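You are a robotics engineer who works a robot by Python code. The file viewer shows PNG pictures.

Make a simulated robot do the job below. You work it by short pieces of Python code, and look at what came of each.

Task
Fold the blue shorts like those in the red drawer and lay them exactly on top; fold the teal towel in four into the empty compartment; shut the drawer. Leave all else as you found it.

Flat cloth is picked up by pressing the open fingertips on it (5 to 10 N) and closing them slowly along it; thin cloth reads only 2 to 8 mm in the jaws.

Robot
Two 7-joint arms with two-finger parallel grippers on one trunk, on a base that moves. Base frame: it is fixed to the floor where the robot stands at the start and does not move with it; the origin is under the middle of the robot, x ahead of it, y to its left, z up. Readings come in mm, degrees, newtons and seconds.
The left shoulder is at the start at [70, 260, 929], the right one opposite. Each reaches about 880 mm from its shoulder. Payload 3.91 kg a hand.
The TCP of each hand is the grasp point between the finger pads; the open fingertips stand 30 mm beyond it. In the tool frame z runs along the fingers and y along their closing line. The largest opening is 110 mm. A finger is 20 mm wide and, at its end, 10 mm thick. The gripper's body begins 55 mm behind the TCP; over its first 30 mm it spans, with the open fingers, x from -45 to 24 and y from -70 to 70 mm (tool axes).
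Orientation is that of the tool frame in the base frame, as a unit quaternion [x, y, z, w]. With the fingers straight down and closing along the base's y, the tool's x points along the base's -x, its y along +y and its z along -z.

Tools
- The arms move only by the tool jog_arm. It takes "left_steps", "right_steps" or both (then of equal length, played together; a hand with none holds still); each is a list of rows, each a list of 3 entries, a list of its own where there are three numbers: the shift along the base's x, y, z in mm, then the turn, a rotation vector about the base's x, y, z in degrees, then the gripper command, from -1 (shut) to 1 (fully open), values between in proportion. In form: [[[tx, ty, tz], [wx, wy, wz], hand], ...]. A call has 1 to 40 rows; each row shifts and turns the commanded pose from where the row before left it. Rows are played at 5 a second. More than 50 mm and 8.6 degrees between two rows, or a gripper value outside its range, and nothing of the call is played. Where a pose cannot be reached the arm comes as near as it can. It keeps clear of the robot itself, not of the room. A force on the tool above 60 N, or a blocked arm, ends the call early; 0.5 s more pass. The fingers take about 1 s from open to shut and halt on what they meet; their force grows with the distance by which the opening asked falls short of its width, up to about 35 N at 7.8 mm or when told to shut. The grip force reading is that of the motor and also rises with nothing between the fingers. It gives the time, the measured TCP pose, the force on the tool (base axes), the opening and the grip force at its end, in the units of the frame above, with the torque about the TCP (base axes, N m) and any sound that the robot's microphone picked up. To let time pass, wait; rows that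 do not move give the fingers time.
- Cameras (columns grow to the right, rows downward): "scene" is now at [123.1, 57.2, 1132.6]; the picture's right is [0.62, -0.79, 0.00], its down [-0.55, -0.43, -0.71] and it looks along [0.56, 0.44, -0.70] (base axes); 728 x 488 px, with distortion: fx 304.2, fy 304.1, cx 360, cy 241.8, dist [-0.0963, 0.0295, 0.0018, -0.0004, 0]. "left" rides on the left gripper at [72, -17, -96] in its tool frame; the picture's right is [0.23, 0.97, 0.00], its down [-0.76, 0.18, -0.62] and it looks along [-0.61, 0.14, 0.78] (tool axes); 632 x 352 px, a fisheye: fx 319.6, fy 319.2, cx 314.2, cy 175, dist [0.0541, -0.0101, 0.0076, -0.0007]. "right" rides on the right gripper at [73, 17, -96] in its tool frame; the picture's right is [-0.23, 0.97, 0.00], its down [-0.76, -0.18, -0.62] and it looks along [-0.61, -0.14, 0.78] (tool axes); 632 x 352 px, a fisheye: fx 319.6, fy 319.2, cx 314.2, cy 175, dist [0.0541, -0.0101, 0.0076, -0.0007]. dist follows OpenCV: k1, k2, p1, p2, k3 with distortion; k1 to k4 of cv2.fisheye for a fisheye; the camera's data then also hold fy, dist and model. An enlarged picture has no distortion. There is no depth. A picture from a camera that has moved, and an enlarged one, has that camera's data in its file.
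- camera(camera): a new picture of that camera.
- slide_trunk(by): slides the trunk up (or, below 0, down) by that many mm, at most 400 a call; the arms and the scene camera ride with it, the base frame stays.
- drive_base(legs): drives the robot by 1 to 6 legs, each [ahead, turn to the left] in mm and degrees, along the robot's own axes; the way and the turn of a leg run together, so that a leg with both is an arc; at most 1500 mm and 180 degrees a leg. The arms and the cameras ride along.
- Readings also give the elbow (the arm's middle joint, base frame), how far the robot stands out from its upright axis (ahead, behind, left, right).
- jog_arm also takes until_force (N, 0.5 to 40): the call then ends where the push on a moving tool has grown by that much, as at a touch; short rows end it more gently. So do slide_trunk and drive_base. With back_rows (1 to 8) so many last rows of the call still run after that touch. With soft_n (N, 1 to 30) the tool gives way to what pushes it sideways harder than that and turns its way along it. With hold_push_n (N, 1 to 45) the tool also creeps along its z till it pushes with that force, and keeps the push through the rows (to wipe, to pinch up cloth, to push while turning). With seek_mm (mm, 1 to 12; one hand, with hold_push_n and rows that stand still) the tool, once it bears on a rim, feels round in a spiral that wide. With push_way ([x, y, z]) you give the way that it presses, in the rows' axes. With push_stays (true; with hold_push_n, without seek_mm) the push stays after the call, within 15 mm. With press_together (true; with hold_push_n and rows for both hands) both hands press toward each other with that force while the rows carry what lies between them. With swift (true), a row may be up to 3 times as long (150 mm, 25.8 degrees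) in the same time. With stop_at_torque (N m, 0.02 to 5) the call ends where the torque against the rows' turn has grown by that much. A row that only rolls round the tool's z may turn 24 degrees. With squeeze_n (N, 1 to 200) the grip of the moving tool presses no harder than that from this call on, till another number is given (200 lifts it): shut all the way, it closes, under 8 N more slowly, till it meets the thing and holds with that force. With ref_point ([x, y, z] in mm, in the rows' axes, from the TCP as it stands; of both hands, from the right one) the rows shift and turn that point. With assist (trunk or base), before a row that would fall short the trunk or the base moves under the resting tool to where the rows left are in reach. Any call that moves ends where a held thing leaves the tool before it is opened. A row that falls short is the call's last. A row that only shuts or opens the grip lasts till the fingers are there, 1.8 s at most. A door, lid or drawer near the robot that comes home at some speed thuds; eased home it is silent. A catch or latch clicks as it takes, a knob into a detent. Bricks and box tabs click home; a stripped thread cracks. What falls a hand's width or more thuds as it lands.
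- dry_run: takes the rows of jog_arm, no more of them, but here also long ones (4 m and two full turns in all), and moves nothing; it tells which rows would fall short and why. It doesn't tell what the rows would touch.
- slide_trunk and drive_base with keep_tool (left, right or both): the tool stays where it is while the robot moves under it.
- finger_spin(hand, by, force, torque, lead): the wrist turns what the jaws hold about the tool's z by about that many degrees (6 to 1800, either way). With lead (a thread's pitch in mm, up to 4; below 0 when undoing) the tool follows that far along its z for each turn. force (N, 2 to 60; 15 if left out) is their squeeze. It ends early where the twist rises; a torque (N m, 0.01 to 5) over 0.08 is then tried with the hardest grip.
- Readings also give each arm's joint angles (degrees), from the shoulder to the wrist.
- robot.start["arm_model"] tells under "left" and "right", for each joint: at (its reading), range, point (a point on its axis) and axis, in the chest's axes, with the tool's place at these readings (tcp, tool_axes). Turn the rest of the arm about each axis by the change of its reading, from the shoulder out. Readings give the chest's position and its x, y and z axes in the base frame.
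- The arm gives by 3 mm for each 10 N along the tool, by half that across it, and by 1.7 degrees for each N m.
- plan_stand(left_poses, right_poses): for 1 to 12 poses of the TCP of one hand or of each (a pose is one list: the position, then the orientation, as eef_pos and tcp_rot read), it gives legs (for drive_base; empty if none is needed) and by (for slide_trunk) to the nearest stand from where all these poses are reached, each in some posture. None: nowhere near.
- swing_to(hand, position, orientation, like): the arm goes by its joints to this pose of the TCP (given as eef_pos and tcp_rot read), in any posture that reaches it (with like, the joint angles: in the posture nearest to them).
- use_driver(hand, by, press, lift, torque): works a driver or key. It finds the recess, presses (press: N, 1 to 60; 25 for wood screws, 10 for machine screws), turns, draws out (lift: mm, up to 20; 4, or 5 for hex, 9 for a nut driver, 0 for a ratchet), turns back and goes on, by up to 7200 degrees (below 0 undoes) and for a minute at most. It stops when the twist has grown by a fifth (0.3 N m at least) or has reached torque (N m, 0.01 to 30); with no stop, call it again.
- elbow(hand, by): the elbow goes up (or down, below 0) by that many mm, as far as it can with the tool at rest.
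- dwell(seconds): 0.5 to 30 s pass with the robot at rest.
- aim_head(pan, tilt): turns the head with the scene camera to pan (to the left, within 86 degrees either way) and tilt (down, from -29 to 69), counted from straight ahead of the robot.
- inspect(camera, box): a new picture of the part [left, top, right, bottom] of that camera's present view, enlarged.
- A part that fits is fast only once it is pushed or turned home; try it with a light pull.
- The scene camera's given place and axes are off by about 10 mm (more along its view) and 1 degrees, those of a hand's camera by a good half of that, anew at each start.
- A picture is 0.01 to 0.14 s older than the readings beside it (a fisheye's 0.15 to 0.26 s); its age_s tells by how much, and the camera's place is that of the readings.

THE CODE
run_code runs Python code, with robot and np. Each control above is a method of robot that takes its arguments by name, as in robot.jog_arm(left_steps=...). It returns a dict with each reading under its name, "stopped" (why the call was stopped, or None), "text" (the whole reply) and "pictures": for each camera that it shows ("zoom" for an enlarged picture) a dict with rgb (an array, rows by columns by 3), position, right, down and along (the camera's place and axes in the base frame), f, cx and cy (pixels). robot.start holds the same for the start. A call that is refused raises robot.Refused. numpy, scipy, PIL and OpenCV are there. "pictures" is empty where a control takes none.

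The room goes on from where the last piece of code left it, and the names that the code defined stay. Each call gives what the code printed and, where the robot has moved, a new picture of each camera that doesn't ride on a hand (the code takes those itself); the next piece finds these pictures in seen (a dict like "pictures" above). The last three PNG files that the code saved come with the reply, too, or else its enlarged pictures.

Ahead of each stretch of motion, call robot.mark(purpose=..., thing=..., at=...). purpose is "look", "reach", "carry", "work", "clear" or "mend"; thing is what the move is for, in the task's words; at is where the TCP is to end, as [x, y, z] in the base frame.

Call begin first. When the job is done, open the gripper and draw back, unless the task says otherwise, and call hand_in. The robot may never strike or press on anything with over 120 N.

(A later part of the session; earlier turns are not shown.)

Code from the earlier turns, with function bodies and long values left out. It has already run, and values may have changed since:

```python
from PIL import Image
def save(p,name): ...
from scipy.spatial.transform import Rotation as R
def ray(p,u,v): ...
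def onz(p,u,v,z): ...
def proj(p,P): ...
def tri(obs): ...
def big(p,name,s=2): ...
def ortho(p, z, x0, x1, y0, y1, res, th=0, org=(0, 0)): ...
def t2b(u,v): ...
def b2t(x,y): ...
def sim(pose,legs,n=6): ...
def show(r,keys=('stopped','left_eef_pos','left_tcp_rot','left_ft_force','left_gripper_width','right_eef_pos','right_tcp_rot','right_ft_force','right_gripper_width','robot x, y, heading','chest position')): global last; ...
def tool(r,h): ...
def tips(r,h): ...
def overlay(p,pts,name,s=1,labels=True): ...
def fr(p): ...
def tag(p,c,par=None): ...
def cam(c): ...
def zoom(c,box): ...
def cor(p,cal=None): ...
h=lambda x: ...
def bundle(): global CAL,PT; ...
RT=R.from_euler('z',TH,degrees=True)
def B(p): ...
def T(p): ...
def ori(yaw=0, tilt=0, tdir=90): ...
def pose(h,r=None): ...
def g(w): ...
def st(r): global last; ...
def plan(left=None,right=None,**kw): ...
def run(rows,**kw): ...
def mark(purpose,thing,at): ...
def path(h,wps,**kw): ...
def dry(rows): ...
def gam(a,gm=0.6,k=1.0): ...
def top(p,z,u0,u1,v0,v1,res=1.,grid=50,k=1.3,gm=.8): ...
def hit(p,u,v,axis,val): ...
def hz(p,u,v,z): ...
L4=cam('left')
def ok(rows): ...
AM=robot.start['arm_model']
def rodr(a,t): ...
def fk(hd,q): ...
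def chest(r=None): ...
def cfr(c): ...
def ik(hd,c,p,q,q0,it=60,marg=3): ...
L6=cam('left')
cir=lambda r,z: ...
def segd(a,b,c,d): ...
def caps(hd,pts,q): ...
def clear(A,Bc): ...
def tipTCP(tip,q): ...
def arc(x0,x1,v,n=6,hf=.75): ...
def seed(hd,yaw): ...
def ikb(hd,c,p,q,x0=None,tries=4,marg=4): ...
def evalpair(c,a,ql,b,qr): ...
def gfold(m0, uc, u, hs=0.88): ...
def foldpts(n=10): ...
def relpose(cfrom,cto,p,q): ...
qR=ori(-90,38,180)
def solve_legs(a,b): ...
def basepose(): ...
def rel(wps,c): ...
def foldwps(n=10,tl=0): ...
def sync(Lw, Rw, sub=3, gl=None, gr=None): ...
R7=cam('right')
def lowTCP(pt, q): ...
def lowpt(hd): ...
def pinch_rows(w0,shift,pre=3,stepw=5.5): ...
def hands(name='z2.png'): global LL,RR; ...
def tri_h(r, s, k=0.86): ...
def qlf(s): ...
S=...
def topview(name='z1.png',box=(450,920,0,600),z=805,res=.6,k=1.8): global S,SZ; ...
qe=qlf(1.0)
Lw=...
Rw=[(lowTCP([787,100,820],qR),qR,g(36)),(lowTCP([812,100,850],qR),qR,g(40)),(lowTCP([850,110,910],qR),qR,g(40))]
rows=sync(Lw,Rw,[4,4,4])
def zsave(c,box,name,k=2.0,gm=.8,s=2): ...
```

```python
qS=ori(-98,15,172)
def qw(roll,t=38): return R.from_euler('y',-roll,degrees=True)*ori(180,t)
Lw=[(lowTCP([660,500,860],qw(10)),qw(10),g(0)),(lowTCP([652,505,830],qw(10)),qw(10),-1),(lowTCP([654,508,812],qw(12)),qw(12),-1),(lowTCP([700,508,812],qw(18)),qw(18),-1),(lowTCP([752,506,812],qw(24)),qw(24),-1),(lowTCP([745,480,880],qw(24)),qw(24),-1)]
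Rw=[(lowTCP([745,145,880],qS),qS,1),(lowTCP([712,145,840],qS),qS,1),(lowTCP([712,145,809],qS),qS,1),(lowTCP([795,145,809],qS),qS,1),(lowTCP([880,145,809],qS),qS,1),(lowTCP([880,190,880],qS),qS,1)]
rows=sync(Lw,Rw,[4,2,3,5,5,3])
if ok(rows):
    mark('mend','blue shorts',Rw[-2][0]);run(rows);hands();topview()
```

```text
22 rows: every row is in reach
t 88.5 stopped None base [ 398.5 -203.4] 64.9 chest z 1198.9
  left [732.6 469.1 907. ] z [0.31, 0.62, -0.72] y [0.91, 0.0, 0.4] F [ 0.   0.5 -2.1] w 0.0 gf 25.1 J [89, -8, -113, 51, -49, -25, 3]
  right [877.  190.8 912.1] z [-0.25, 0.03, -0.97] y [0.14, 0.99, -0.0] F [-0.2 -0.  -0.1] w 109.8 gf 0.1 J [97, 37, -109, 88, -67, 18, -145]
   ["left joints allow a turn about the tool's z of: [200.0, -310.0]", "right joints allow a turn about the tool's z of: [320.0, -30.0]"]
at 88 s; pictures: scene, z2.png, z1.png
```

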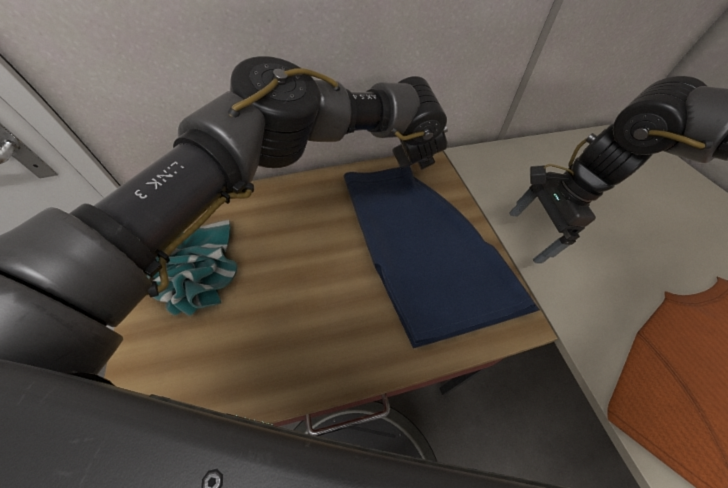

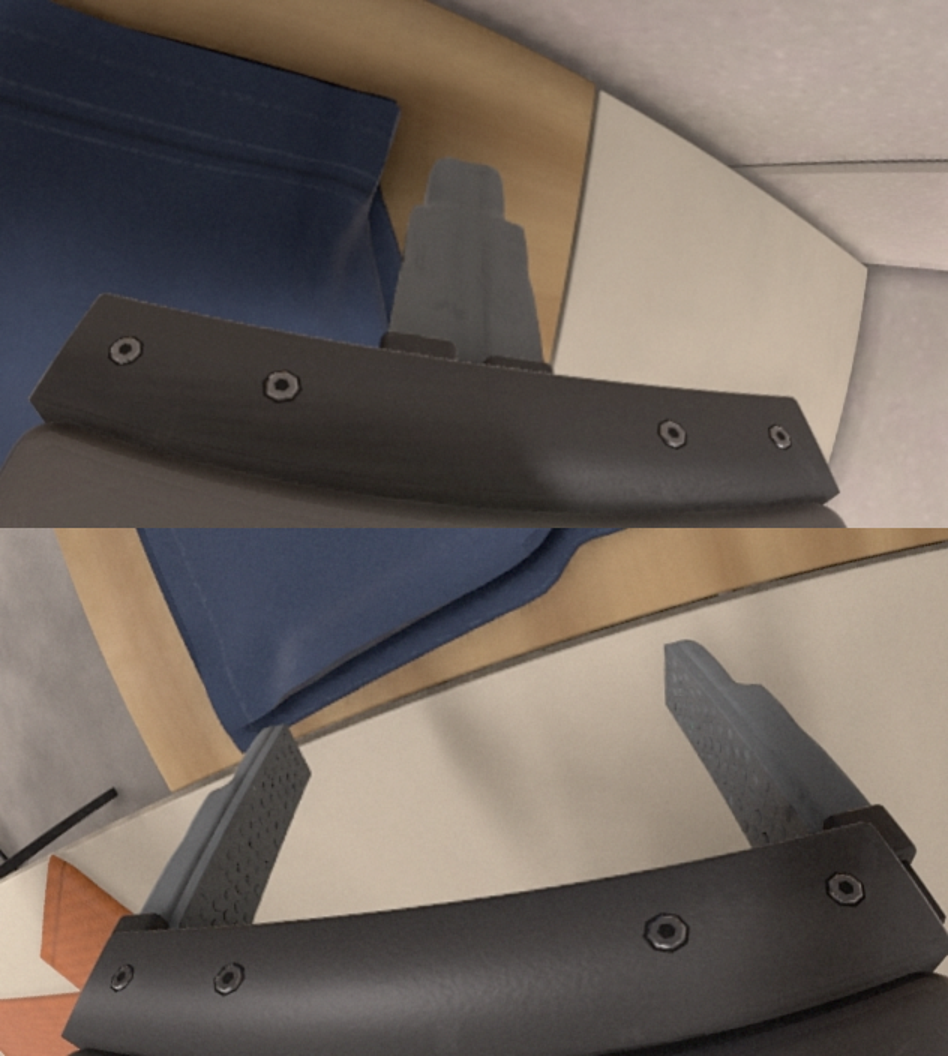

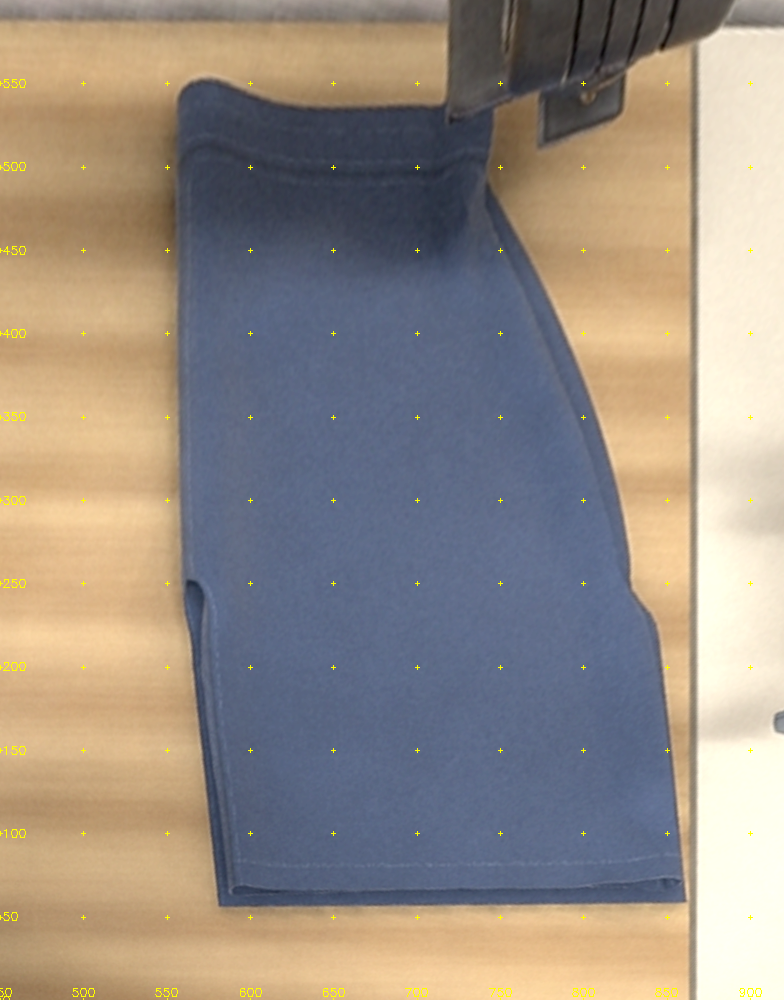

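```python
c=chest();o_,M_=cfr(c)
# column foot corners seen earlier in the right camera (picture R7) and the left camera (L6)
for z in (250,300,350):
    print(z,[np.round((hz(L6,h(x),h(y),z)-[431.7,-701.8,0])).tolist() for x,y in((181,46),(178,2),(230,134),(378,0))])
def pull_eval(hd,c,u,yaw,t0,t1,v1=-430,x0=None):
    x=x0;o=[]
    for s in np.linspace(0,1,7):
        q=ori(yaw,t0+(t1-t0)*s);p=np.array([u,-32+(v1+41)*s,699.5])-11*q.as_matrix()[:,2]
        x,e,pts=ikb(hd,c,p,q,x);o.append(round(e))
        if s in(0,1):o.append((np.round(x).astype(int).tolist(),np.round(pts[3]).tolist()))
    return o
for c in((580,-700,90,1130),(580,-760,90,1130),(580,-700,90,1200),(580,-740,90,1060)):
  for yaw in(-90,90):
    print(c,yaw,pull_eval('left',c,400,yaw,50,50))
```

```text
250 [[115.0, -49.0, 250.0], [55.0, -55.0, 250.0], [234.0, 31.0, 250.0], [32.0, 238.0, 250.0]]
300 [[105.0, -14.0, 300.0], [48.0, -20.0, 300.0], [217.0, 61.0, 300.0], [27.0, 255.0, 300.0]]
350 [[95.0, 20.0, 350.0], [42.0, 15.0, 350.0], [199.0, 91.0, 350.0], [21.0, 272.0, 350.0]]
(580, -700, 90, 1130) -90 [0, ([78, 23, -123, 87, -20, -51, 46], [197.0, -283.0, 1039.0]), 0, 0, 0, 0, 0, 15, ([9, 33, -64, 140, -80, -111, 56], [137.0, -567.0, 804.0])]
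(580, -700, 90, 1130) 90 [0, ([78, 23, -123, 87, -20, -51, -134], [197.0, -283.0, 1039.0]), 0, 0, 0, 0, 0, 15, ([9, 33, -64, 140, -80, -111, -124], [137.0, -567.0, 803.0])]
(580, -760, 90, 1130) -90 [0, ([78, 18, -122, 72, -19, -40, 44], [226.0, -335.0, 1035.0]), 0, 0, 0, 0, 0, 0, ([63, 22, -137, 134, -20, -110, 62], [195.0, -380.0, 950.0])]
(580, -760, 90, 1130) 90 [0, ([78, 18, -122, 72, -19, -40, -136], [226.0, -335.0, 1035.0]), 0, 0, 0, 0, 0, 0, ([63, 23, -137, 134, -20, -110, -118], [194.0, -381.0, 950.0])]
(580, -700, 90, 1200) -90 [0, ([70, 19, -125, 75, -8, -48, 39], [219.0, -293.0, 1057.0]), 0, 0, 0, 0, 0, 9, ([54, 16, -143, 124, -28, -111, 77], [232.0, -347.0, 963.0])]
(580, -700, 90, 1200) 90 [0, ([70, 19, -125, 75, -8, -48, -141], [219.0, -293.0, 1057.0]), 0, 0, 4, 0, 0, 9, ([54, 16, -143, 124, -28, -111, -103], [232.0, -347.0, 963.0])]
(580, -740, 90, 1060) -90 [0, ([86, 22, -120, 86, -30, -45, 52], [201.0, -312.0, 1020.0]), 0, 0, 0, 0, 8, 41, ([51, 33, -112, 140, -31, -111, 48], [137.0, -419.0, 841.0])]
(580, -740, 90, 1060) 90 [0, ([86, 22, -120, 86, -30, -45, -128], [201.0, -312.0, 1020.0]), 0, 0, 0, 0, 8, 41, ([51, 33, -112, 140, -31, -111, -132], [137.0, -420.0, 841.0])]
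at 88 s; pictures: none, as the robot has not moved
```

```python
print('divider top',hit(L4,h(268),h(100),0,428),hit(L4,h(258),h(100),0,438),'foot',hit(L4,h(306),h(100),0,428))
print('Lwall top inner',hit(L4,h(728),h(100),0,72),'foot',hit(L4,h(692),h(100),0,72))
for c in((640,-760,90,1130),(640,-780,90,1100),(600,-760,90,1130)):
    print(c,pull_eval('left',c,400,-90,50,50))
qV=ori(-90,0)
for c in((640,-440,90,1100),(640,-420,90,1130),(600,-420,90,1100),(640,-400,90,1130)):
    print('pinch',c,evalpair(c,[595,265,803],qV,[797,265,803],qV))
for c in((640,-600,90,1100),(640,-660,90,1100),(640,-720,90,1100),(640,-720,90,1000),(600,-700,90,1130)):
    print('top',c,evalpair(c,[513,-30,1010],qV,[715,-30,1010],qV));print('end',c,evalpair(c,[513,-280,640],qV,[715,-280,640],qV))
```

```text
divider top [428.  -31.5 681.8] [438.  -29.9 681.2] foot [428.   -6.8 603.6]
Lwall top inner [  72. -123.  739.] foot [ 72.  -81.3 598.3]
(640, -760, 90, 1130) [0, ([77, 26, -122, 74, -14, -37, 38], [240.0, -349.0, 1038.0]), 0, 0, 0, 0, 0, 0, ([-15, 30, -55, 136, 71, -48, -104], [210.0, -764.0, 799.0])]
(640, -780, 90, 1100) [0, ([81, 25, -121, 73, -17, -35, 39], [244.0, -363.0, 1027.0]), 0, 0, 0, 0, 0, 0, ([73, 30, -143, 140, -29, -105, 72], [209.0, -393.0, 980.0])]
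(600, -760, 90, 1130) [0, ([78, 21, -122, 73, -17, -40, 42], [230.0, -339.0, 1036.0]), 0, 0, 0, 0, 0, 0, ([67, 22, -143, 135, -21, -109, 68], [214.0, -372.0, 965.0])]
pinch (640, -440, 90, 1100) (19, 4, 53, [93, -19, -143, 19, -64, 50, 51], [94, -9, -143, 21, -68, 51, -141])
pinch (640, -420, 90, 1130) (8, 0, 53, [91, -19, -143, 21, -63, 48, 53], [100, -2, -143, 47, -52, 41, -121])
pinch (600, -420, 90, 1100) (15, 0, 57, [98, -19, -143, 32, -55, 48, 65], [104, 3, -143, 52, -52, 41, -123])
pinch (640, -400, 90, 1130) (0, 0, 51, [98, -15, -143, 40, -53, 45, 67], [102, 1, -139, 57, -52, 35, -118])
top (640, -600, 90, 1100) (0, 0, 51, [130, 7, -126, 82, -67, 43, 71], [129, 1, -124, 77, -67, 45, -106])
end (640, -600, 90, 1100) (0, 0, 51, [87, 7, -130, 126, -57, -25, 112], [87, -1, -128, 121, -58, -21, -64])
top (640, -660, 90, 1100) (0, 0, 51, [127, -2, -137, 62, -65, 54, 60], [126, -9, -138, 56, -65, 58, -118])
end (640, -660, 90, 1100) (0, 0, 51, [89, 10, -130, 116, -54, -17, 100], [89, 3, -127, 111, -55, -14, -75])
top (640, -720, 90, 1100) (45, 54, 5, [104, -19, -143, 6, -80, 72, -11], [118, -15, -143, 33, -69, 72, -127])
end (640, -720, 90, 1100) (0, 0, 51, [91, 11, -130, 105, -51, -9, 91], [90, 3, -128, 101, -52, -6, -85])
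top (640, -720, 90, 1000) (58, 57, 47, [111, 2, -143, 15, 80, 111, 168], [108, -6, -143, 6, 66, 111, -10])
end (640, -720, 90, 1000) (0, 0, 51, [103, 13, -125, 115, -56, -1, 98], [102, 6, -122, 110, -57, 1, -79])
top (600, -700, 90, 1130) (8, 2, 49, [112, -16, -143, 26, -80, 63, 35], [115, -11, -143, 35, -78, 61, -139])
end (600, -700, 90, 1130) (0, 0, 51, [86, 4, -130, 102, -51, -11, 95], [87, 8, -131, 104, -50, -12, -88])
at 88 s; pictures: none, as the robot has not moved
```

```python
C2=(635,-770,90,1199)
qP=ori(-90,50);zP=qP.as_matrix()[:,2]
pl,ql=relpose(C2,chest(),[400,-230,980],ori(-90,35));pr,qr=relpose(C2,chest(),[830,-360,1050],ori(-90,10,180))
print(pl,pr)
rows=plan(left=[([620,400,960],ori(-160,30,70)),(pl,ql,g(38))],right=[(pr,qr,g(50))]);good=ok(rows)
legs=solve_legs(basepose(),C2[:3]);print(legs)
for x,y,hd in sim(basepose(),legs,4): print(round(x),round(y),round(hd),'legs',round(np.hypot(x-835,y-35)),round(np.hypot(x-917,y+1016)))
```

```text
[415.3 389.5 979.9] [ 749.9   89.7 1049.9]
10 rows: every row is in reach
[[-329.5774064055207, 82.60142020264102], [-329.5774064055207, -57.551420202633665]]
378 -283 86 legs 557 910
386 -364 106 legs 601 841
423 -437 127 legs 627 761
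483 -493 148 legs 635 680
546 -546 133 legs 648 599
594 -612 119 legs 690 517
625 -688 104 legs 753 439
635 -770 90 legs 829 374
at 88 s; pictures: scene
```

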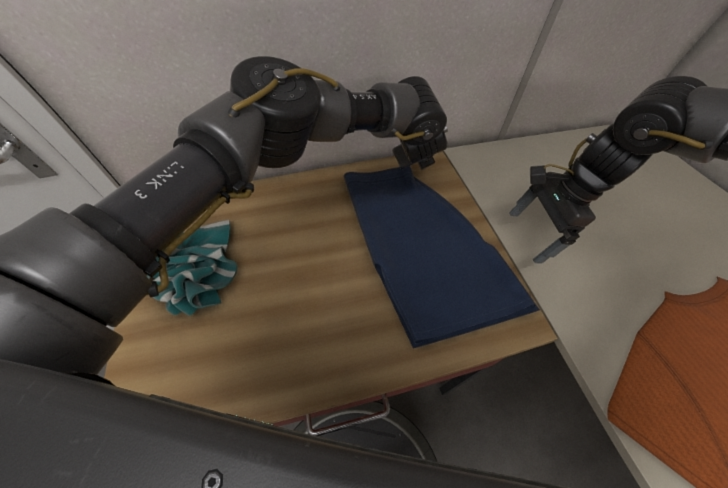

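```python
mark('reach','red drawer handle',[400,-40,707])
run(rows)
r=robot.drive_base(legs=legs);st(r)
r=robot.slide_trunk(by=-80);st(r)
robot.aim_head(pan=5,tilt=47)
bar=np.array([400,-32,699.5])
rows=plan(left=[(bar-13*zP-120*zP+[0,0,10],qP,g(38)),(bar-13*zP-55*zP,)])
if ok(rows):
    run(rows);Lp=cam('left')
    overlay(cor(Lp),[B([u,-32,699.5]) for u in(365,400,450,500)]+[PT['postL'],PT['postR']],'l.png',2);print(T(last['left_elbow']))
```

```text
t 91.1 stopped None base [ 398.5 -203.4] 64.9 chest z 1198.9
  left [415.3 389.2 979.5] z [0.25, 0.52, -0.82] y [0.35, 0.74, 0.57] F [-0.1  0.7 -1.6] w 38.2 gf 0.0 J [107, 36, -113, 126, -70, -31, 88]
  right [ 750.9   89.3 1049.7] z [-0.16, 0.07, -0.98] y [0.43, 0.9, -0.0] F [ 0.3  0.1 -0.1] w 49.8 gf 0.1 J [115, 39, -99, 131, -72, 19, -84]
   ["left joints allow a turn about the tool's z of: [260.0, -80.0]", "right joints allow a turn about the tool's z of: [250.0, -80.0]"]
t 98.1 stopped None base [ 634.3 -765.2] 88.7 chest z 1198.9
  left [ 407.7 -218.4  980.2] z [0.02, 0.57, -0.82] y [0.02, 0.82, 0.57] F [-0.2  0.4 -1.7] w 38.2 gf 0.0 J [107, 36, -112, 126, -71, -31, 88]
  right [ 836.4 -357.  1049.8] z [-0.17, 0.0, -0.98] y [0.03, 1.0, -0.0] F [-0.1  0.1  0.1] w 49.8 gf 0.1 J [115, 39, -99, 131, -72, 19, -84]
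   ['cut short: leg 1']
t 99.7 stopped None base [ 634.3 -765.2] 88.7 chest z 1120.4
  left [ 407.3 -218.5  901. ] z [0.02, 0.57, -0.82] y [0.02, 0.82, 0.57] F [-0.4  0.4 -1.9] w 38.2 gf 0.1 J [107, 36, -112, 126, -71, -31, 88]
  right [ 836.  -357.4  970.9] z [-0.17, 0.0, -0.98] y [0.03, 1.0, -0.0] F [-0.  -0.1  0. ] w 49.8 gf 0.0 J [115, 39, -99, 132, -72, 19, -84]
6 rows: every row is in reach
t 102.4 stopped None base [ 634.3 -765.2] 88.7 chest z 1118.6
  left [399.5 -84.1 742.3] z [0.0, 0.76, -0.65] y [-0.0, 0.65, 0.76] F [-0.6  0.5 -2.8] w 38.2 gf 0.1 J [83, 33, -121, 92, -22, -47, 43]
  right [ 836.1 -356.7  970.1] z [-0.17, 0.0, -0.98] y [0.03, 1.0, -0.0] F [-0.2  0.1  0. ] w 49.8 gf 0.1 J [115, 39, -99, 131, -72, 19, -84]
   ["left joints allow a turn about the tool's z of: [230.0, -280.0]"]
[ 199.7 -352.7 1063. ]
at 102 s; pictures: scene, l.png
```

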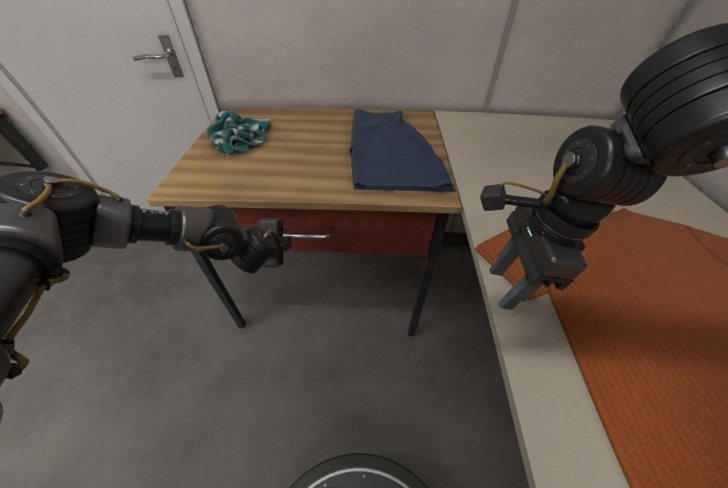

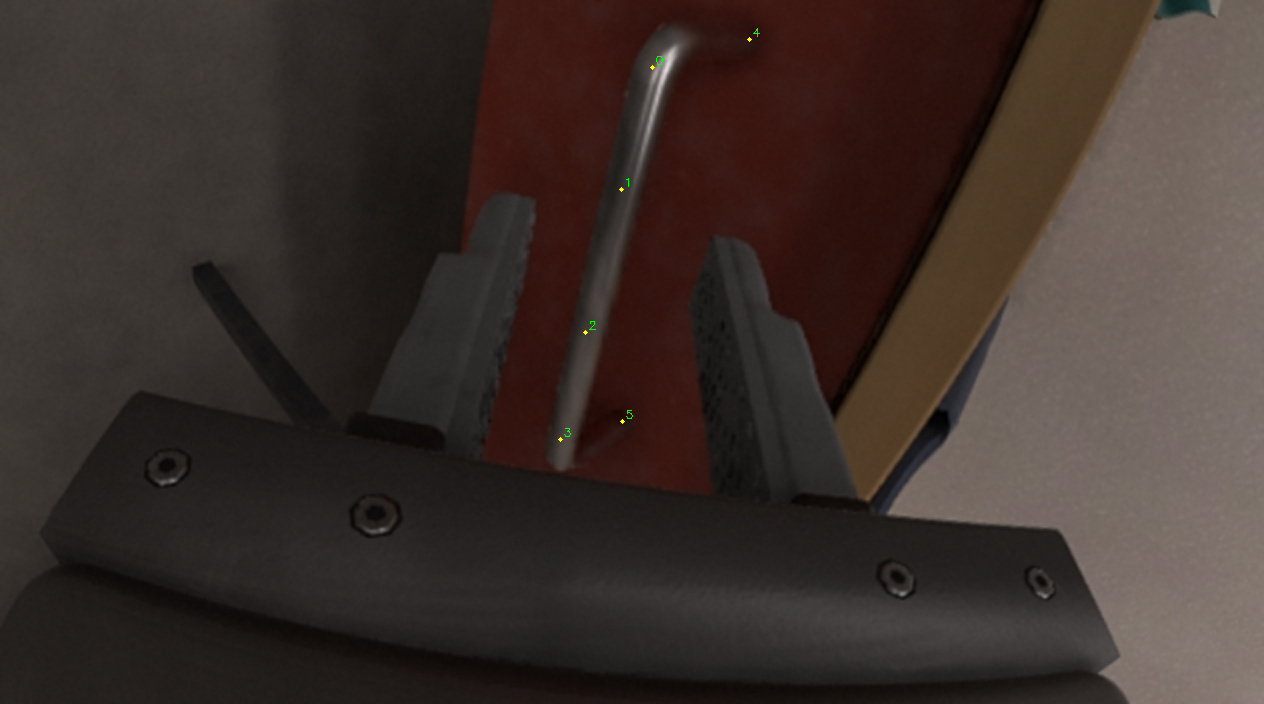

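```python
rows=plan(left=[(bar+[0,0,.7]-13*zP,)],step=22);rows['left_steps'].append([[0,0,0],[0,0,0],-1])
run(rows);H0p=pose('left')[0].copy()
full=plan(left=[(H0p+[0,-385,0],)],step=22);dry(full)
rows=plan(left=[(H0p+[0,-280,0],)],step=22)
if ok(rows) and last['left_gripper_width']>9:
    mark('work','red drawer',H0p+[0,-380,0]);run(rows,soft_n=8);print(T(last['left_elbow']))
```

```text
t 104.1 stopped None base [ 634.3 -765.2] 88.7 chest z 1118.6
  left [400.7 -41.2 708.9] z [-0.0, 0.76, -0.65] y [-0.0, 0.65, 0.76] F [-0.3  1.5 -1.8] w 11.6 gf 35.3 J [79, 28, -121, 77, -16, -39, 39]
  right [ 836.1 -356.7  969.8] z [-0.17, 0.0, -0.98] y [0.03, 1.0, -0.0] F [-0.2 -0.2  0. ] w 49.8 gf 0.0 J [115, 39, -99, 131, -72, 19, -84]
   ["left joints allow a turn about the tool's z of: [230.0, -280.0]"]
18 rows: every row is in reach
13 rows: every row is in reach
t 107.0 stopped stopped in row 12 (left hand): the force on the tool passed its limit at 76 N (the readings are from after the stop); the commanded pose is now the measured one base [ 634.3 -765.3] 88.8 chest z 1114.2
  left [ 403.6 -275.9  708.7] z [-0.01, 0.76, -0.65] y [0.01, 0.65, 0.76] F [ 0.2 -4.7 -1.5] w 11.8 gf 34.9 J [82, 32, -148, 122, 21, -78, 26]
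  right [ 835.6 -357.   969.9] z [-0.17, 0.0, -0.98] y [0.02, 1.0, -0.0] F [-0.1  0.2  0.1] w 49.8 gf 0.0 J [116, 39, -99, 131, -72, 20, -84]
   ['left hand out of reach, approached as far as the arm can: row 12 (row 12: joint 3, 5 at its end (1 is at the shoulder); short by 22.0 mm and 0.0 degrees)', "left joints allow a turn about the tool's z of: [0.0, -280.0]", 'stops so far: 1, the hardest at 76 N', 'stopped in row 12 (left hand): the force on the tool passed its limit at 76 N (the readings are from after the stop); the commanded pose is now the measured one']
[ 192.1 -360.4 1045. ]
at 107 s; hardest force stop 76 N; pictures: scene
```

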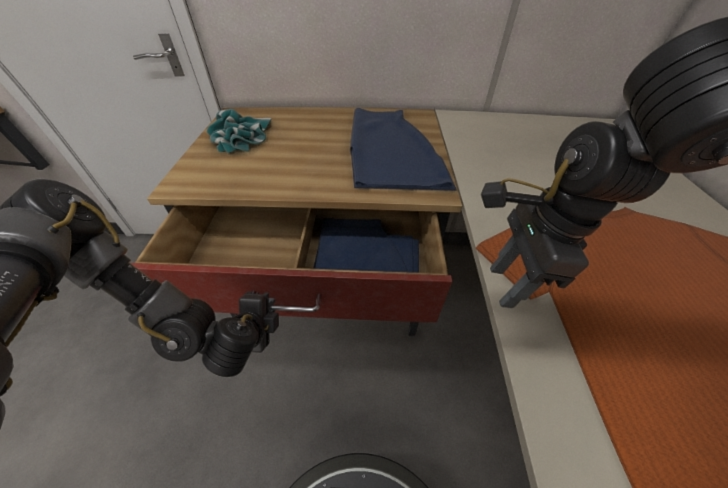

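```python
def manifold(hd,c,p,q,x0,span=14,stepd=4):
    out=[]
    for sg in(-1,1):
        x=np.array(x0,float)
        x,e,pts=ik(hd,c,p,q,x,marg=-40)
        nprev=None
        for k in range(span):
            P,Rm,pp,axs=fk(hd,x);J=np.vstack([np.cross(axs,P-pp).T,200*axs.T]);n=np.linalg.svd(J)[2][-1]
            if nprev is None:n=n*np.sign(n[2])*sg
            else:n=n*np.sign(n@nprev)
            nprev=n
            if k or sg==1: out.append((sg*k,x.copy(),pts[3].copy(),e))
            x,e,pts=ik(hd,c,p,q,x+n*stepd*2.5,marg=-40)
    lim=np.array(AM[hd]['range'])
    for k,x,el,e in sorted(out,key=lambda t:t[0]):
        m=np.min(np.minimum(x-lim[:,0],lim[:,1]-x))
        if m>-5: print('  ',np.round(x).astype(int),np.round(el),'margin',round(m))
p,q=pose('left')
for v in(-276,-350,-420):
    print(v);manifold('left',chest(),[403,v,709],q,last['left_joint angles'],span=12)
dry(plan(left=[([403,-425,709],)],step=15))
```

```text
-276
   [  89   16 -148  122  -51  -77  106] [ 295. -318. 1079.] margin -1
   [  88   19 -147  122  -46  -77   98] [ 277. -322. 1077.] margin 0
   [  88   21 -146  122  -40  -77   91] [ 261. -327. 1075.] margin 1
   [  88   23 -145  122  -34  -78   83] [ 248. -331. 1074.] margin 2
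   [  87   25 -145  122  -28  -78   76] [ 237. -336. 1072.] margin 2
   [  87   26 -145  122  -21  -78   68] [ 228. -340. 1070.] margin 2
   [  87   28 -146  122  -14  -78   61] [ 219. -344. 1068.] margin 1
   [  86   29 -146  123   -7  -78   54] [ 212. -348. 1065.] margin 1
   [  85   30 -147  123    0  -78   47] [ 206. -351. 1061.] margin 0
   [  85   31 -147  123    7  -78   40] [ 200. -355. 1057.] margin 0
   [  83   32 -148  123   13  -78   33] [ 194. -359. 1051.] margin -1
   [  82   33 -147  122   20  -78   26] [ 189. -363. 1044.] margin 0
   [  81   34 -147  122   27  -78   19] [ 184. -368. 1036.] margin 0
   [  79   35 -146  122   33  -78   11] [ 179. -373. 1027.] margin 1
   [  77   36 -145  122   39  -77    4] [ 174. -380. 1016.] margin 2
   [  74   37 -142  122   45  -77   -4] [ 169. -387. 1004.] margin 5
   [  71   38 -139  122   50  -77  -11] [ 163. -396.  991.] margin 8
   [  67   39 -135  122   54  -76  -18] [ 157. -407.  976.] margin 12
   [  63   40 -130  121   57  -76  -25] [ 152. -420.  961.] margin 17
   [  59   42 -124  121   59  -75  -31] [ 147. -434.  945.] margin 23
   [  54   43 -118  121   60  -74  -37] [ 143. -450.  929.] margin 23
   [  49   43 -111  121   60  -74  -42] [ 140. -466.  913.] margin 23
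   [  44   43 -104  121   60  -73  -47] [ 139. -482.  898.] margin 23
-350
   [  82   26 -148  132  -18  -93   68] [ 229. -345. 1038.] margin -1
   [  79   30 -142  132  -24  -93   68] [ 211. -357. 1025.] margin 5
   [  76   33 -136  132  -30  -93   68] [ 194. -369. 1011.] margin 11
   [  72   35 -130  132  -37  -93   68] [ 181. -383.  996.] margin 12
   [  68   38 -123  132  -43  -93   68] [ 169. -396.  981.] margin 12
-420
   [  72   26 -148  138  -20 -107   70] [ 232. -360.  984.] margin -1
   [  69   30 -141  139  -26 -107   69] [ 210. -376.  973.] margin 5
   [  66   33 -135  139  -32 -107   68] [ 191. -392.  960.] margin 5
   [  62   36 -128  139  -37 -107   67] [ 175. -410.  947.] margin 5
   [  58   39 -121  139  -42 -106   66] [ 163. -428.  934.] margin 5
11 rows: every row is in reach
at 107 s; pictures: scene
```

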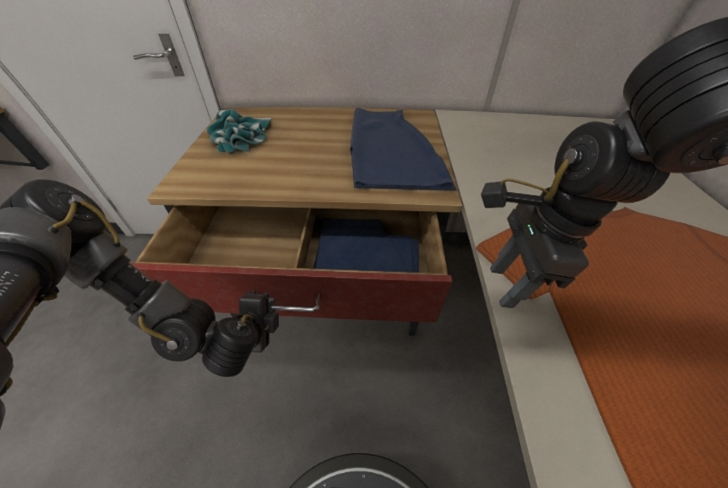

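```python
mark('work','red drawer',[403,-420,709])
r=robot.elbow(hand='left',by=-60);st(r)
p,q=pose('left')
rows=plan(left=[([p[0]+1,-420,p[2]],)],step=10,ease=False)
if ok(rows): run(rows,until_force=30);print(T(last['left_elbow']))
```

```text
t 108.1 stopped None base [ 634.3 -765. ] 88.8 chest z 1118.1
  left [ 403.4 -275.7  708.7] z [-0.01, 0.76, -0.65] y [0.01, 0.65, 0.76] F [-0.4 -7.2 -2.3] w 11.8 gf 35.3 J [68, 38, -137, 121, 54, -76, -16]
  right [ 835.3 -356.9  970.3] z [-0.17, 0.0, -0.98] y [0.02, 1.0, -0.0] F [0.  0.  0.2] w 49.8 gf 0.0 J [115, 39, -99, 131, -72, 19, -84]
   ['stops so far: 1, the hardest at 76 N']
15 rows: every row is in reach
t 116.9 stopped None base [ 634.3 -765. ] 88.8 chest z 1116.8
  left [ 401.6 -412.2  708.6] z [-0.02, 0.77, -0.64] y [0.01, 0.64, 0.77] F [-6.8 11.4 -2.8] w 11.6 gf 35.8 J [-28, 7, -24, 138, 41, -52, -113]
  right [ 834.9 -355.3  969.5] z [-0.17, -0.0, -0.99] y [0.02, 1.0, -0.0] F [-0.1  0.1  0.1] w 49.8 gf 0.0 J [116, 39, -99, 131, -72, 19, -84]
   ["left joints allow a turn about the tool's z of: [60.0, -290.0]", 'stops so far: 1, the hardest at 76 N']
[ 334.9 -840.5  772. ]
at 117 s; pictures: scene
```

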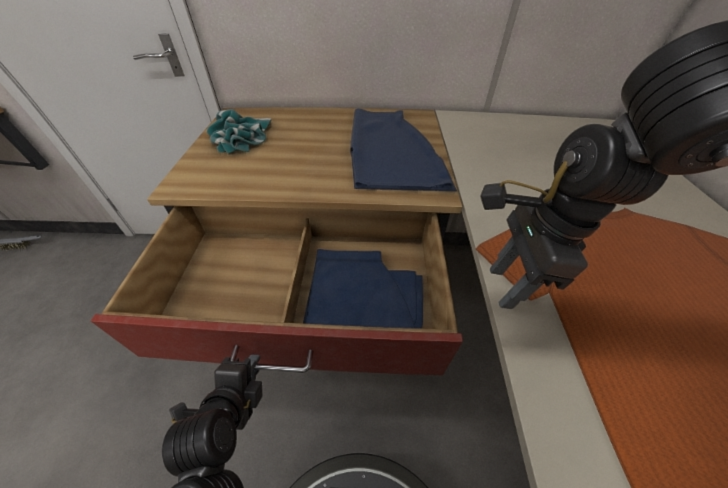

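```python
topview('z1.png',box=(400,820,-350,70),z=628,res=.5,k=2.2)
C3=(632,-408,90,1125)
qVl=ori(-90,0);qVr=ori(-90,0)
pl,ql=relpose(C3,chest(),[590,170,960],qVl);pr,qr=relpose(C3,chest(),[805,170,960],qVr);print(pl,pr)
p,q=pose('left')
V={'a':[(p,q,g(60)),(p+[0,-36,0],q),([380,-440,860],ori(-90,45)),(pl,ql,g(44))],
   'b':[(p,q,g(60)),(p+[0,-36,0],q),([250,-440,800],ori(-90,45)),([250,-300,930],ori(-90,30)),(pl,ql,g(44))],
   'c':[(p,q,g(60)),(p+[0,-36,0],q),([420,-440,800],ori(-90,70)),([450,-300,900],ori(-90,60)),(pl,ql,g(44))]}
for k,v in V.items(): print(k);dry(plan(left=v))
manifold('left',chest(),p,q,last['left_joint angles'],span=25)
```

```text
[ 601.4 -182.3  951.8] [ 816.3 -187.   951.8]
a
18 rows: left hand would fall short: row 3, 4, 5, 6, 7, 8, 9, 10, 11, 12, 13, 14, 15, 16, 17, 18 (row 3: joint 4 at its end (1 is at the shoulder); short by 6.0 mm and 0.0 degrees; another posture of the arm reaches the last pose; with assist the robot looks for a place from which the rows are in reach)
b
24 rows: left hand would fall short: row 4, 5, 6, 7, 8, 9, 10, 11, 12, 23, 24 (row 4: joint 4 at its end (1 is at the shoulder); short by 27.0 mm and 1.0 degrees; another posture of the arm reaches the last pose; with assist the robot looks for a place from which the rows are in reach)
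c
18 rows: left hand would fall short: row 4, 5, 6, 7, 8, 9, 10, 11, 12, 13, 14, 15, 16, 17, 18 (row 4: joint 4 at its end (1 is at the shoulder); short by 30.0 mm and 5.0 degrees; another posture of the arm reaches the last pose; with assist the robot looks for a place from which the rows are in reach)
   [ -11   26  -57  138   83  -50 -118] [ 231. -734.  768.] margin 1
   [ -15   23  -51  138   77  -50 -118] [ 243. -755.  767.] margin 6
   [ -18   21  -45  138   70  -51 -117] [ 258. -776.  766.] margin 6
   [ -21   18  -40  138   63  -51 -116] [ 274. -795.  767.] margin 6
   [ -24   14  -34  138   56  -52 -115] [ 293. -812.  768.] margin 6
   [ -26   11  -29  138   49  -52 -114] [ 313. -827.  770.] margin 6
   [ -29    7  -24  138   41  -53 -113] [ 335. -840.  772.] margin 6
   [ -30    3  -19  137   34  -53 -112] [ 358. -850.  775.] margin 7
   [ -31   -1  -14  137   27  -53 -110] [ 383. -858.  779.] margin 7
   [ -32   -5   -9  137   19  -53 -109] [ 407. -862.  783.] margin 7
   [ -33   -9   -4  137   12  -53 -108] [ 432. -864.  787.] margin 7
   [ -33  -14    1  137    4  -53 -107] [ 457. -862.  792.] margin 7
   [ -33  -18    6  137   -3  -53 -105] [ 481. -858.  796.] margin 5
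   [ -32  -22   11  137  -11  -53 -104] [ 504. -850.  801.] margin 1
   [ -31  -26   17  137  -18  -53 -103] [ 526. -841.  806.] margin -3
at 117 s; pictures: scene, z1.png
```

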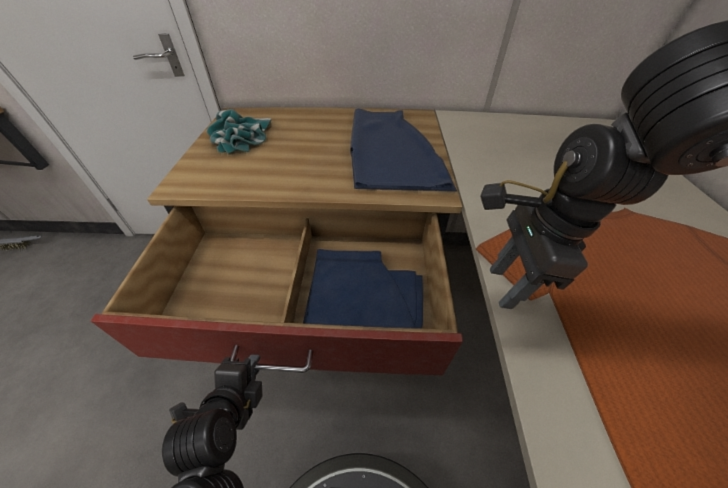

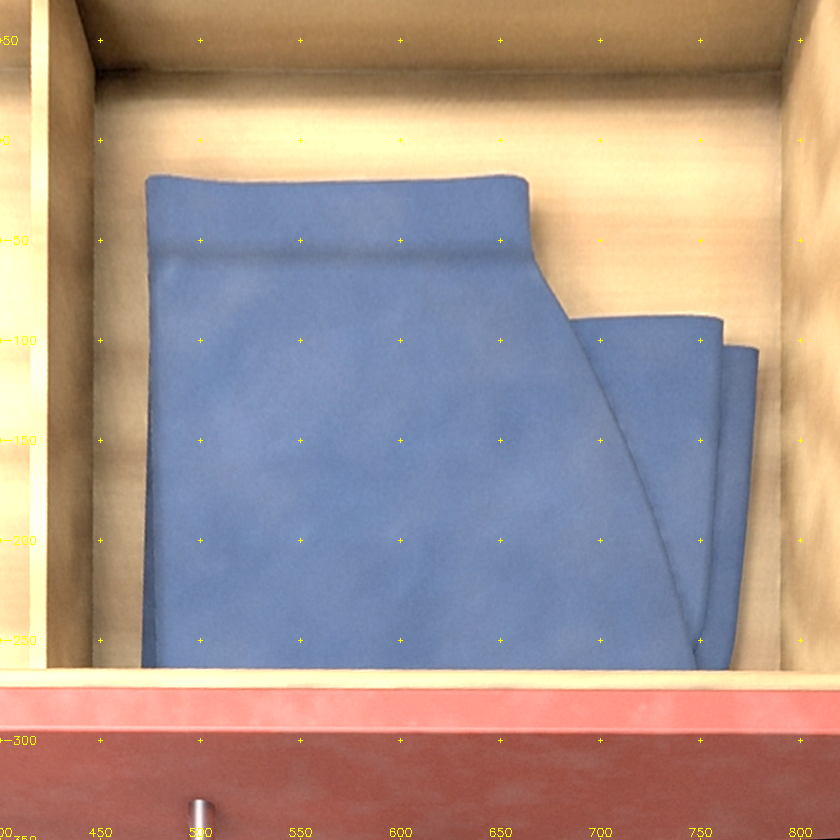

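```python
def jpath(hd,x0,x1,n=10,c=None):
    o,M=cfr(c or chest())
    for s in np.linspace(0,1,n+1):
        P,Rm,pts,_=fk(hd,np.array(x0)+(np.array(x1)-np.array(x0))*s);Pw=o+M@P;Rw=M@Rm
        print('  ',np.round(Pw),'tip',np.round(Pw+30*Rw[:,2]),'z',np.round(Rw[:,2],1),'wrist',np.round(o+M@pts[5]),'elb',np.round(o+M@pts[3]))
xt,e,_=ikb('left',chest(),pl,ql,[118,0,-130,70,-62,45,65]);print(xt,e)
for tgt,qq in(([402,-452,700],ori(-90,50)),([300,-455,740],ori(-90,30)),([260,-440,800],ori(-90,15)),([260,-400,860],ori(-90,15))):
    x0,e,_=ik('left',chest(),tgt,qq,last['left_joint angles']);print(tgt,np.round(x0),e);jpath('left',x0,xt,8)
```

```text
[ 117.3   -2.  -122.5   76.6  -63.3   34.    78.8] 0.000639536868604127
[402, -452, 700] [ -35.   11.  -26.  139.   40.  -47. -107.] 2.33826703676803e-05
   [ 402. -452.  700.] tip [ 402. -429.  681.] z [-0.   0.8 -0.6] wrist [ 402. -598.  822.] elb [ 307. -878.  796.]
   [ 543. -349.  776.] tip [ 553. -322.  767.] z [ 0.3  0.9 -0.3] wrist [ 484. -521.  832.] elb [ 326. -767.  749.]
   [ 685. -321.  873.] tip [ 704. -298.  875.] z [0.6 0.8 0.1] wrist [ 565. -468.  862.] elb [ 344. -647.  740.]
   [ 800. -362.  936.] tip [ 827. -350.  943.] z [0.9 0.4 0.2] wrist [ 632. -437.  892.] elb [ 361. -531.  770.]
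   [ 866. -422.  933.] tip [ 895. -423.  936.] z [ 1.  -0.   0.1] wrist [ 677. -413.  909.] elb [ 377. -431.  836.]
   [ 868. -441.  877.] tip [ 896. -451.  871.] z [ 0.9 -0.4 -0.2] wrist [ 696. -374.  920.] elb [ 390. -356.  929.]
   [ 812. -387.  826.] tip [ 832. -399.  807.] z [ 0.7 -0.4 -0.6] wrist [ 686. -312.  947.] elb [ 402. -315. 1041.]
   [ 714. -281.  842.] tip [ 724. -287.  815.] z [ 0.3 -0.2 -0.9] wrist [ 652. -237. 1017.] elb [ 412. -310. 1160.]
   [ 601. -182.  952.] tip [ 601. -182.  922.] z [ 0.  0. -1.] wrist [ 601. -182. 1142.] elb [ 419. -344. 1275.]
[300, -455, 740] [ 149.  144. -144.  141.  -81.  -29.    5.] 72.08273105614998
   [ 248. -462.  741.] tip [ 255. -446.  717.] z [ 0.2  0.5 -0.8] wrist [ 203. -566.  894.] elb [ 132. -810.  850.]
   [ 169. -445.  765.] tip [ 174. -432.  739.] z [ 0.2  0.4 -0.9] wrist [ 136. -529.  932.] elb [  52. -776.  934.]
   [ 114. -406.  812.] tip [ 117. -395.  784.] z [ 0.1  0.4 -0.9] wrist [  95. -475.  988.] elb [   4. -718. 1029.]
   [  95. -347.  871.] tip [  96. -337.  842.] z [ 0.   0.3 -1. ] wrist [  88. -404. 1052.] elb [  -5. -643. 1121.]
   [ 121. -276.  927.] tip [ 121. -268.  898.] z [-0.   0.3 -1. ] wrist [ 123. -326. 1110.] elb [  25. -558. 1201.]
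   [ 194. -208.  968.] tip [ 193. -201.  939.] z [-0.   0.2 -1. ] wrist [ 200. -251. 1153.] elb [  90. -475. 1258.]
   [ 307. -160.  987.] tip [ 306. -154.  958.] z [-0.   0.2 -1. ] wrist [ 313. -193. 1174.] elb [ 184. -405. 1290.]
   [ 449. -147.  980.] tip [ 448. -143.  950.] z [-0.   0.1 -1. ] wrist [ 452. -167. 1169.] elb [ 298. -358. 1294.]
   [ 601. -182.  952.] tip [ 601. -182.  922.] z [ 0.  0. -1.] wrist [ 601. -182. 1142.] elb [ 419. -344. 1275.]
[260, -440, 800] [   5.  -20.   48.  141.  -12. -112. -128.] 62.527277682566876
   [ 252. -415.  750.] tip [ 250. -405.  723.] z [-0.1  0.4 -0.9] wrist [ 269. -484.  927.] elb [ 481. -633.  757.]
   [ 337. -217.  888.] tip [ 336. -193.  870.] z [-0.   0.8 -0.6] wrist [ 343. -370. 1001.] elb [ 478. -541.  782.]
   [ 494. -133. 1075.] tip [ 501. -104. 1072.] z [ 0.2  1.  -0.1] wrist [ 448. -317. 1097.] elb [ 476. -461.  829.]
   [ 683. -179. 1211.] tip [ 701. -156. 1217.] z [0.6 0.8 0.2] wrist [ 565. -322. 1169.] elb [ 474. -398.  891.]
   [ 842. -289. 1222.] tip [ 870. -279. 1227.] z [0.9 0.3 0.2] wrist [ 667. -353. 1187.] elb [ 470. -353.  962.]
   [ 917. -367. 1118.] tip [ 947. -367. 1112.] z [ 1.   0.  -0.2] wrist [ 731. -368. 1155.] elb [ 464. -325. 1039.]
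   [ 885. -355.  985.] tip [ 908. -358.  965.] z [ 0.8 -0.1 -0.6] wrist [ 742. -336. 1108.] elb [ 454. -315. 1118.]
   [ 764. -271.  916.] tip [ 775. -272.  888.] z [ 0.4 -0.  -0.9] wrist [ 696. -263. 1093.] elb [ 439. -320. 1197.]
   [ 601. -182.  952.] tip [ 601. -182.  922.] z [ 0.  0. -1.] wrist [ 601. -182. 1142.] elb [ 419. -344. 1275.]
[260, -400, 860] [  72.  -20.  129.  141.  -81. -112. -140.] 84.9861393257165
   [ 239. -364.  799.] tip [ 238. -350.  772.] z [-0.1  0.4 -0.9] wrist [ 251. -449.  969.] elb [ 486. -347.  989.]
   [ 148. -220. 1038.] tip [ 137. -194. 1028.] z [-0.4  0.9 -0.3] wrist [ 220. -384. 1101.] elb [ 466. -327. 1036.]
   [ 216. -189. 1325.] tip [ 209. -162. 1336.] z [-0.2  0.9  0.4] wrist [ 256. -361. 1255.] elb [ 454. -316. 1088.]
   [ 415. -256. 1513.] tip [ 425. -237. 1534.] z [0.3 0.6 0.7] wrist [ 357. -377. 1378.] elb [ 450. -315. 1138.]
   [ 652. -346. 1523.] tip [ 676. -336. 1538.] z [0.8 0.3 0.5] wrist [ 498. -406. 1429.] elb [ 451. -319. 1179.]
   [ 821. -387. 1383.] tip [ 851. -383. 1382.] z [ 1.   0.1 -0.1] wrist [ 633. -411. 1394.] elb [ 452. -327. 1211.]
   [ 863. -352. 1185.] tip [ 887. -350. 1167.] z [ 0.8  0.1 -0.6] wrist [ 712. -369. 1300.] elb [ 449. -333. 1235.]
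   [ 776. -268. 1023.] tip [ 788. -266.  996.] z [ 0.4  0.1 -0.9] wrist [ 702. -282. 1198.] elb [ 439. -338. 1255.]
   [ 601. -182.  952.] tip [ 601. -182.  922.] z [ 0.  0. -1.] wrist [ 601. -182. 1142.] elb [ 419. -344. 1275.]
at 117 s; pictures: none, as the robot has not moved
```

```python
p,q=pose('left')
rows=plan(left=[(p+[0,3,0],q,g(40)),([402,-430,704],q,g(62)),([402,-452,700],q,g(62))],step=15);rows['left_steps'].insert(0,[[0,0,0],[0,0,0],g(36)]);
for x in rows['left_steps'][1:]: x[2]=max(x[2],g(44))
if ok(rows):
    mark('clear','red drawer handle',[402,-452,900]);run(rows)
    r=robot.slide_trunk(by=200);st(r)
    tgt=pl+[-20,0,chest()[3]-1117]
    mark('reach','blue shorts',[590,265,832])
    try:
        r=robot.swing_to(hand='left',position=B(tgt).tolist(),orientation=(RT*ql).as_quat().tolist(),like=xt.tolist());st(r)
    except robot.Refused as e: print('refused',e)
```

```text
6 rows: every row is in reach
t 119.9 stopped None base [ 634.3 -765. ] 88.8 chest z 1116.8
  left [ 404.3 -456.4  699.7] z [-0.01, 0.76, -0.65] y [0.03, 0.65, 0.76] F [-0.2  0.6 -2.7] w 61.8 gf 0.1 J [-36, 9, -26, 139, 40, -46, -111]
  right [ 835.5 -356.2  969.7] z [-0.17, 0.0, -0.98] y [0.02, 1.0, -0.0] F [-0.3  0.1  0.1] w 49.8 gf 0.0 J [116, 39, -99, 131, -72, 19, -84]
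   ["left joints allow a turn about the tool's z of: [60.0, -280.0]", 'stops so far: 1, the hardest at 76 N']
t 122.9 stopped None base [ 634.3 -765. ] 88.8 chest z 1317.4
  left [ 404.7 -456.6  899.1] z [-0.01, 0.76, -0.65] y [0.03, 0.65, 0.76] F [-0.3  0.4 -2.7] w 61.8 gf 0.0 J [-36, 10, -26, 139, 41, -46, -111]
  right [ 835.6 -356.6 1169. ] z [-0.17, 0.0, -0.98] y [0.02, 1.0, -0.0] F [-0.1  0.   0.1] w 49.8 gf 0.0 J [115, 39, -99, 131, -72, 19, -84]
   ['stops so far: 1, the hardest at 76 N']
t 128.5 stopped None base [ 634.3 -765. ] 88.8 chest z 1316.7
  left [ 580.4 -182.8 1151.7] z [0.0, 0.0, -1.0] y [0.02, 1.0, 0.0] F [ 0.   0.1 -0.6] w 61.8 gf 0.1 J [116, 2, -120, 79, -66, 31, 77]
  right [ 835.6 -356.  1169.9] z [-0.17, 0.0, -0.98] y [0.02, 1.0, -0.0] F [0.1 0.1 0.1] w 49.8 gf 0.1 J [116, 39, -99, 131, -72, 19, -84]
   ['stops so far: 1, the hardest at 76 N']
at 129 s; pictures: scene
```

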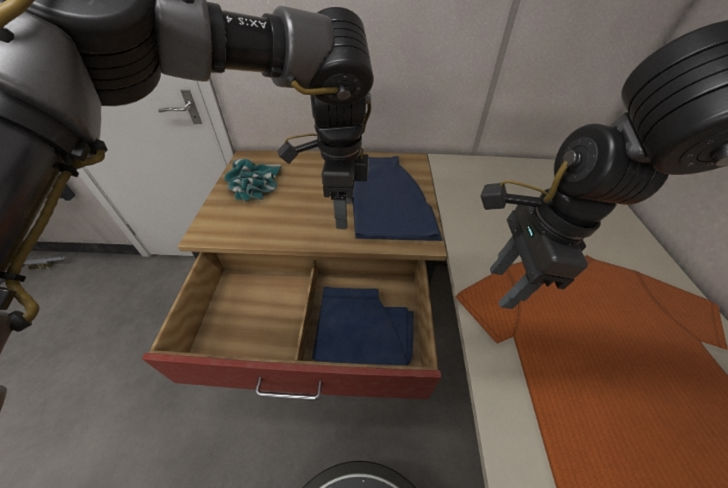

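```python
topview('z1.png',box=(400,820,-370,70),z=628,res=.5,k=2.2);SZ_stack=SZ
RR=cam('right');c=chest();o_,M_=cfr((c[0],c[1],c[2],0))
pts=[B(o_+M_@np.array([x,y,z])) for x in(-50,) for y in(-115,115) for z in(250,500,700)]
q=dict(cor(RR));q['rgb']=gam(RR['rgb'],.7,1.6);a=overlay(q,pts,'r.png',2)
o7,M7=cfr((396.9+0,-204.,64.9,0))
q=dict(cor(R7));q['rgb']=gam(R7['rgb'],.7,2);b=overlay(q,[B(o7+M7@np.array([x,y,z])) for x in(-50,) for y in(-80,80) for z in(250,500,700,900)],'r.png',2)
Image.fromarray(np.vstack([a,b])).save('r.png')
for C in ((632,-408,90,1125),(632,-420,90,1110)):
  for t in (0,8):
    qa=ori(-90,t,0);qb=ori(-90,0)
    print(C,t);dry(sync(rel([(lowTCP([590,170,920],qa),qa),(lowTCP([592,245,803],qa),qa),(lowTCP([592,270,803],qa),qa),(lowTCP([592,200,960],qa),qa)],C),rel([(lowTCP([800,170,920],qb),qb),(lowTCP([800,245,803],qb),qb),(lowTCP([800,270,803],qb),qb),(lowTCP([800,200,960],qb),qb)],C),[6,4,2,5]))
```

```text
(632, -408, 90, 1125) 0
17 rows: every row is in reach
(632, -408, 90, 1125) 8
17 rows: every row is in reach
(632, -420, 90, 1110) 0
17 rows: left hand would fall short: row 11, 12, 13 (row 11: joint 3 at its end (1 is at the shoulder); short by 7.0 mm and 0.0 degrees; another posture of the arm reaches the last pose; with assist the robot looks for a place from which the rows are in reach)
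(632, -420, 90, 1110) 8
17 rows: every row is in reach
at 129 s; pictures: scene, z1.png, r.png
```

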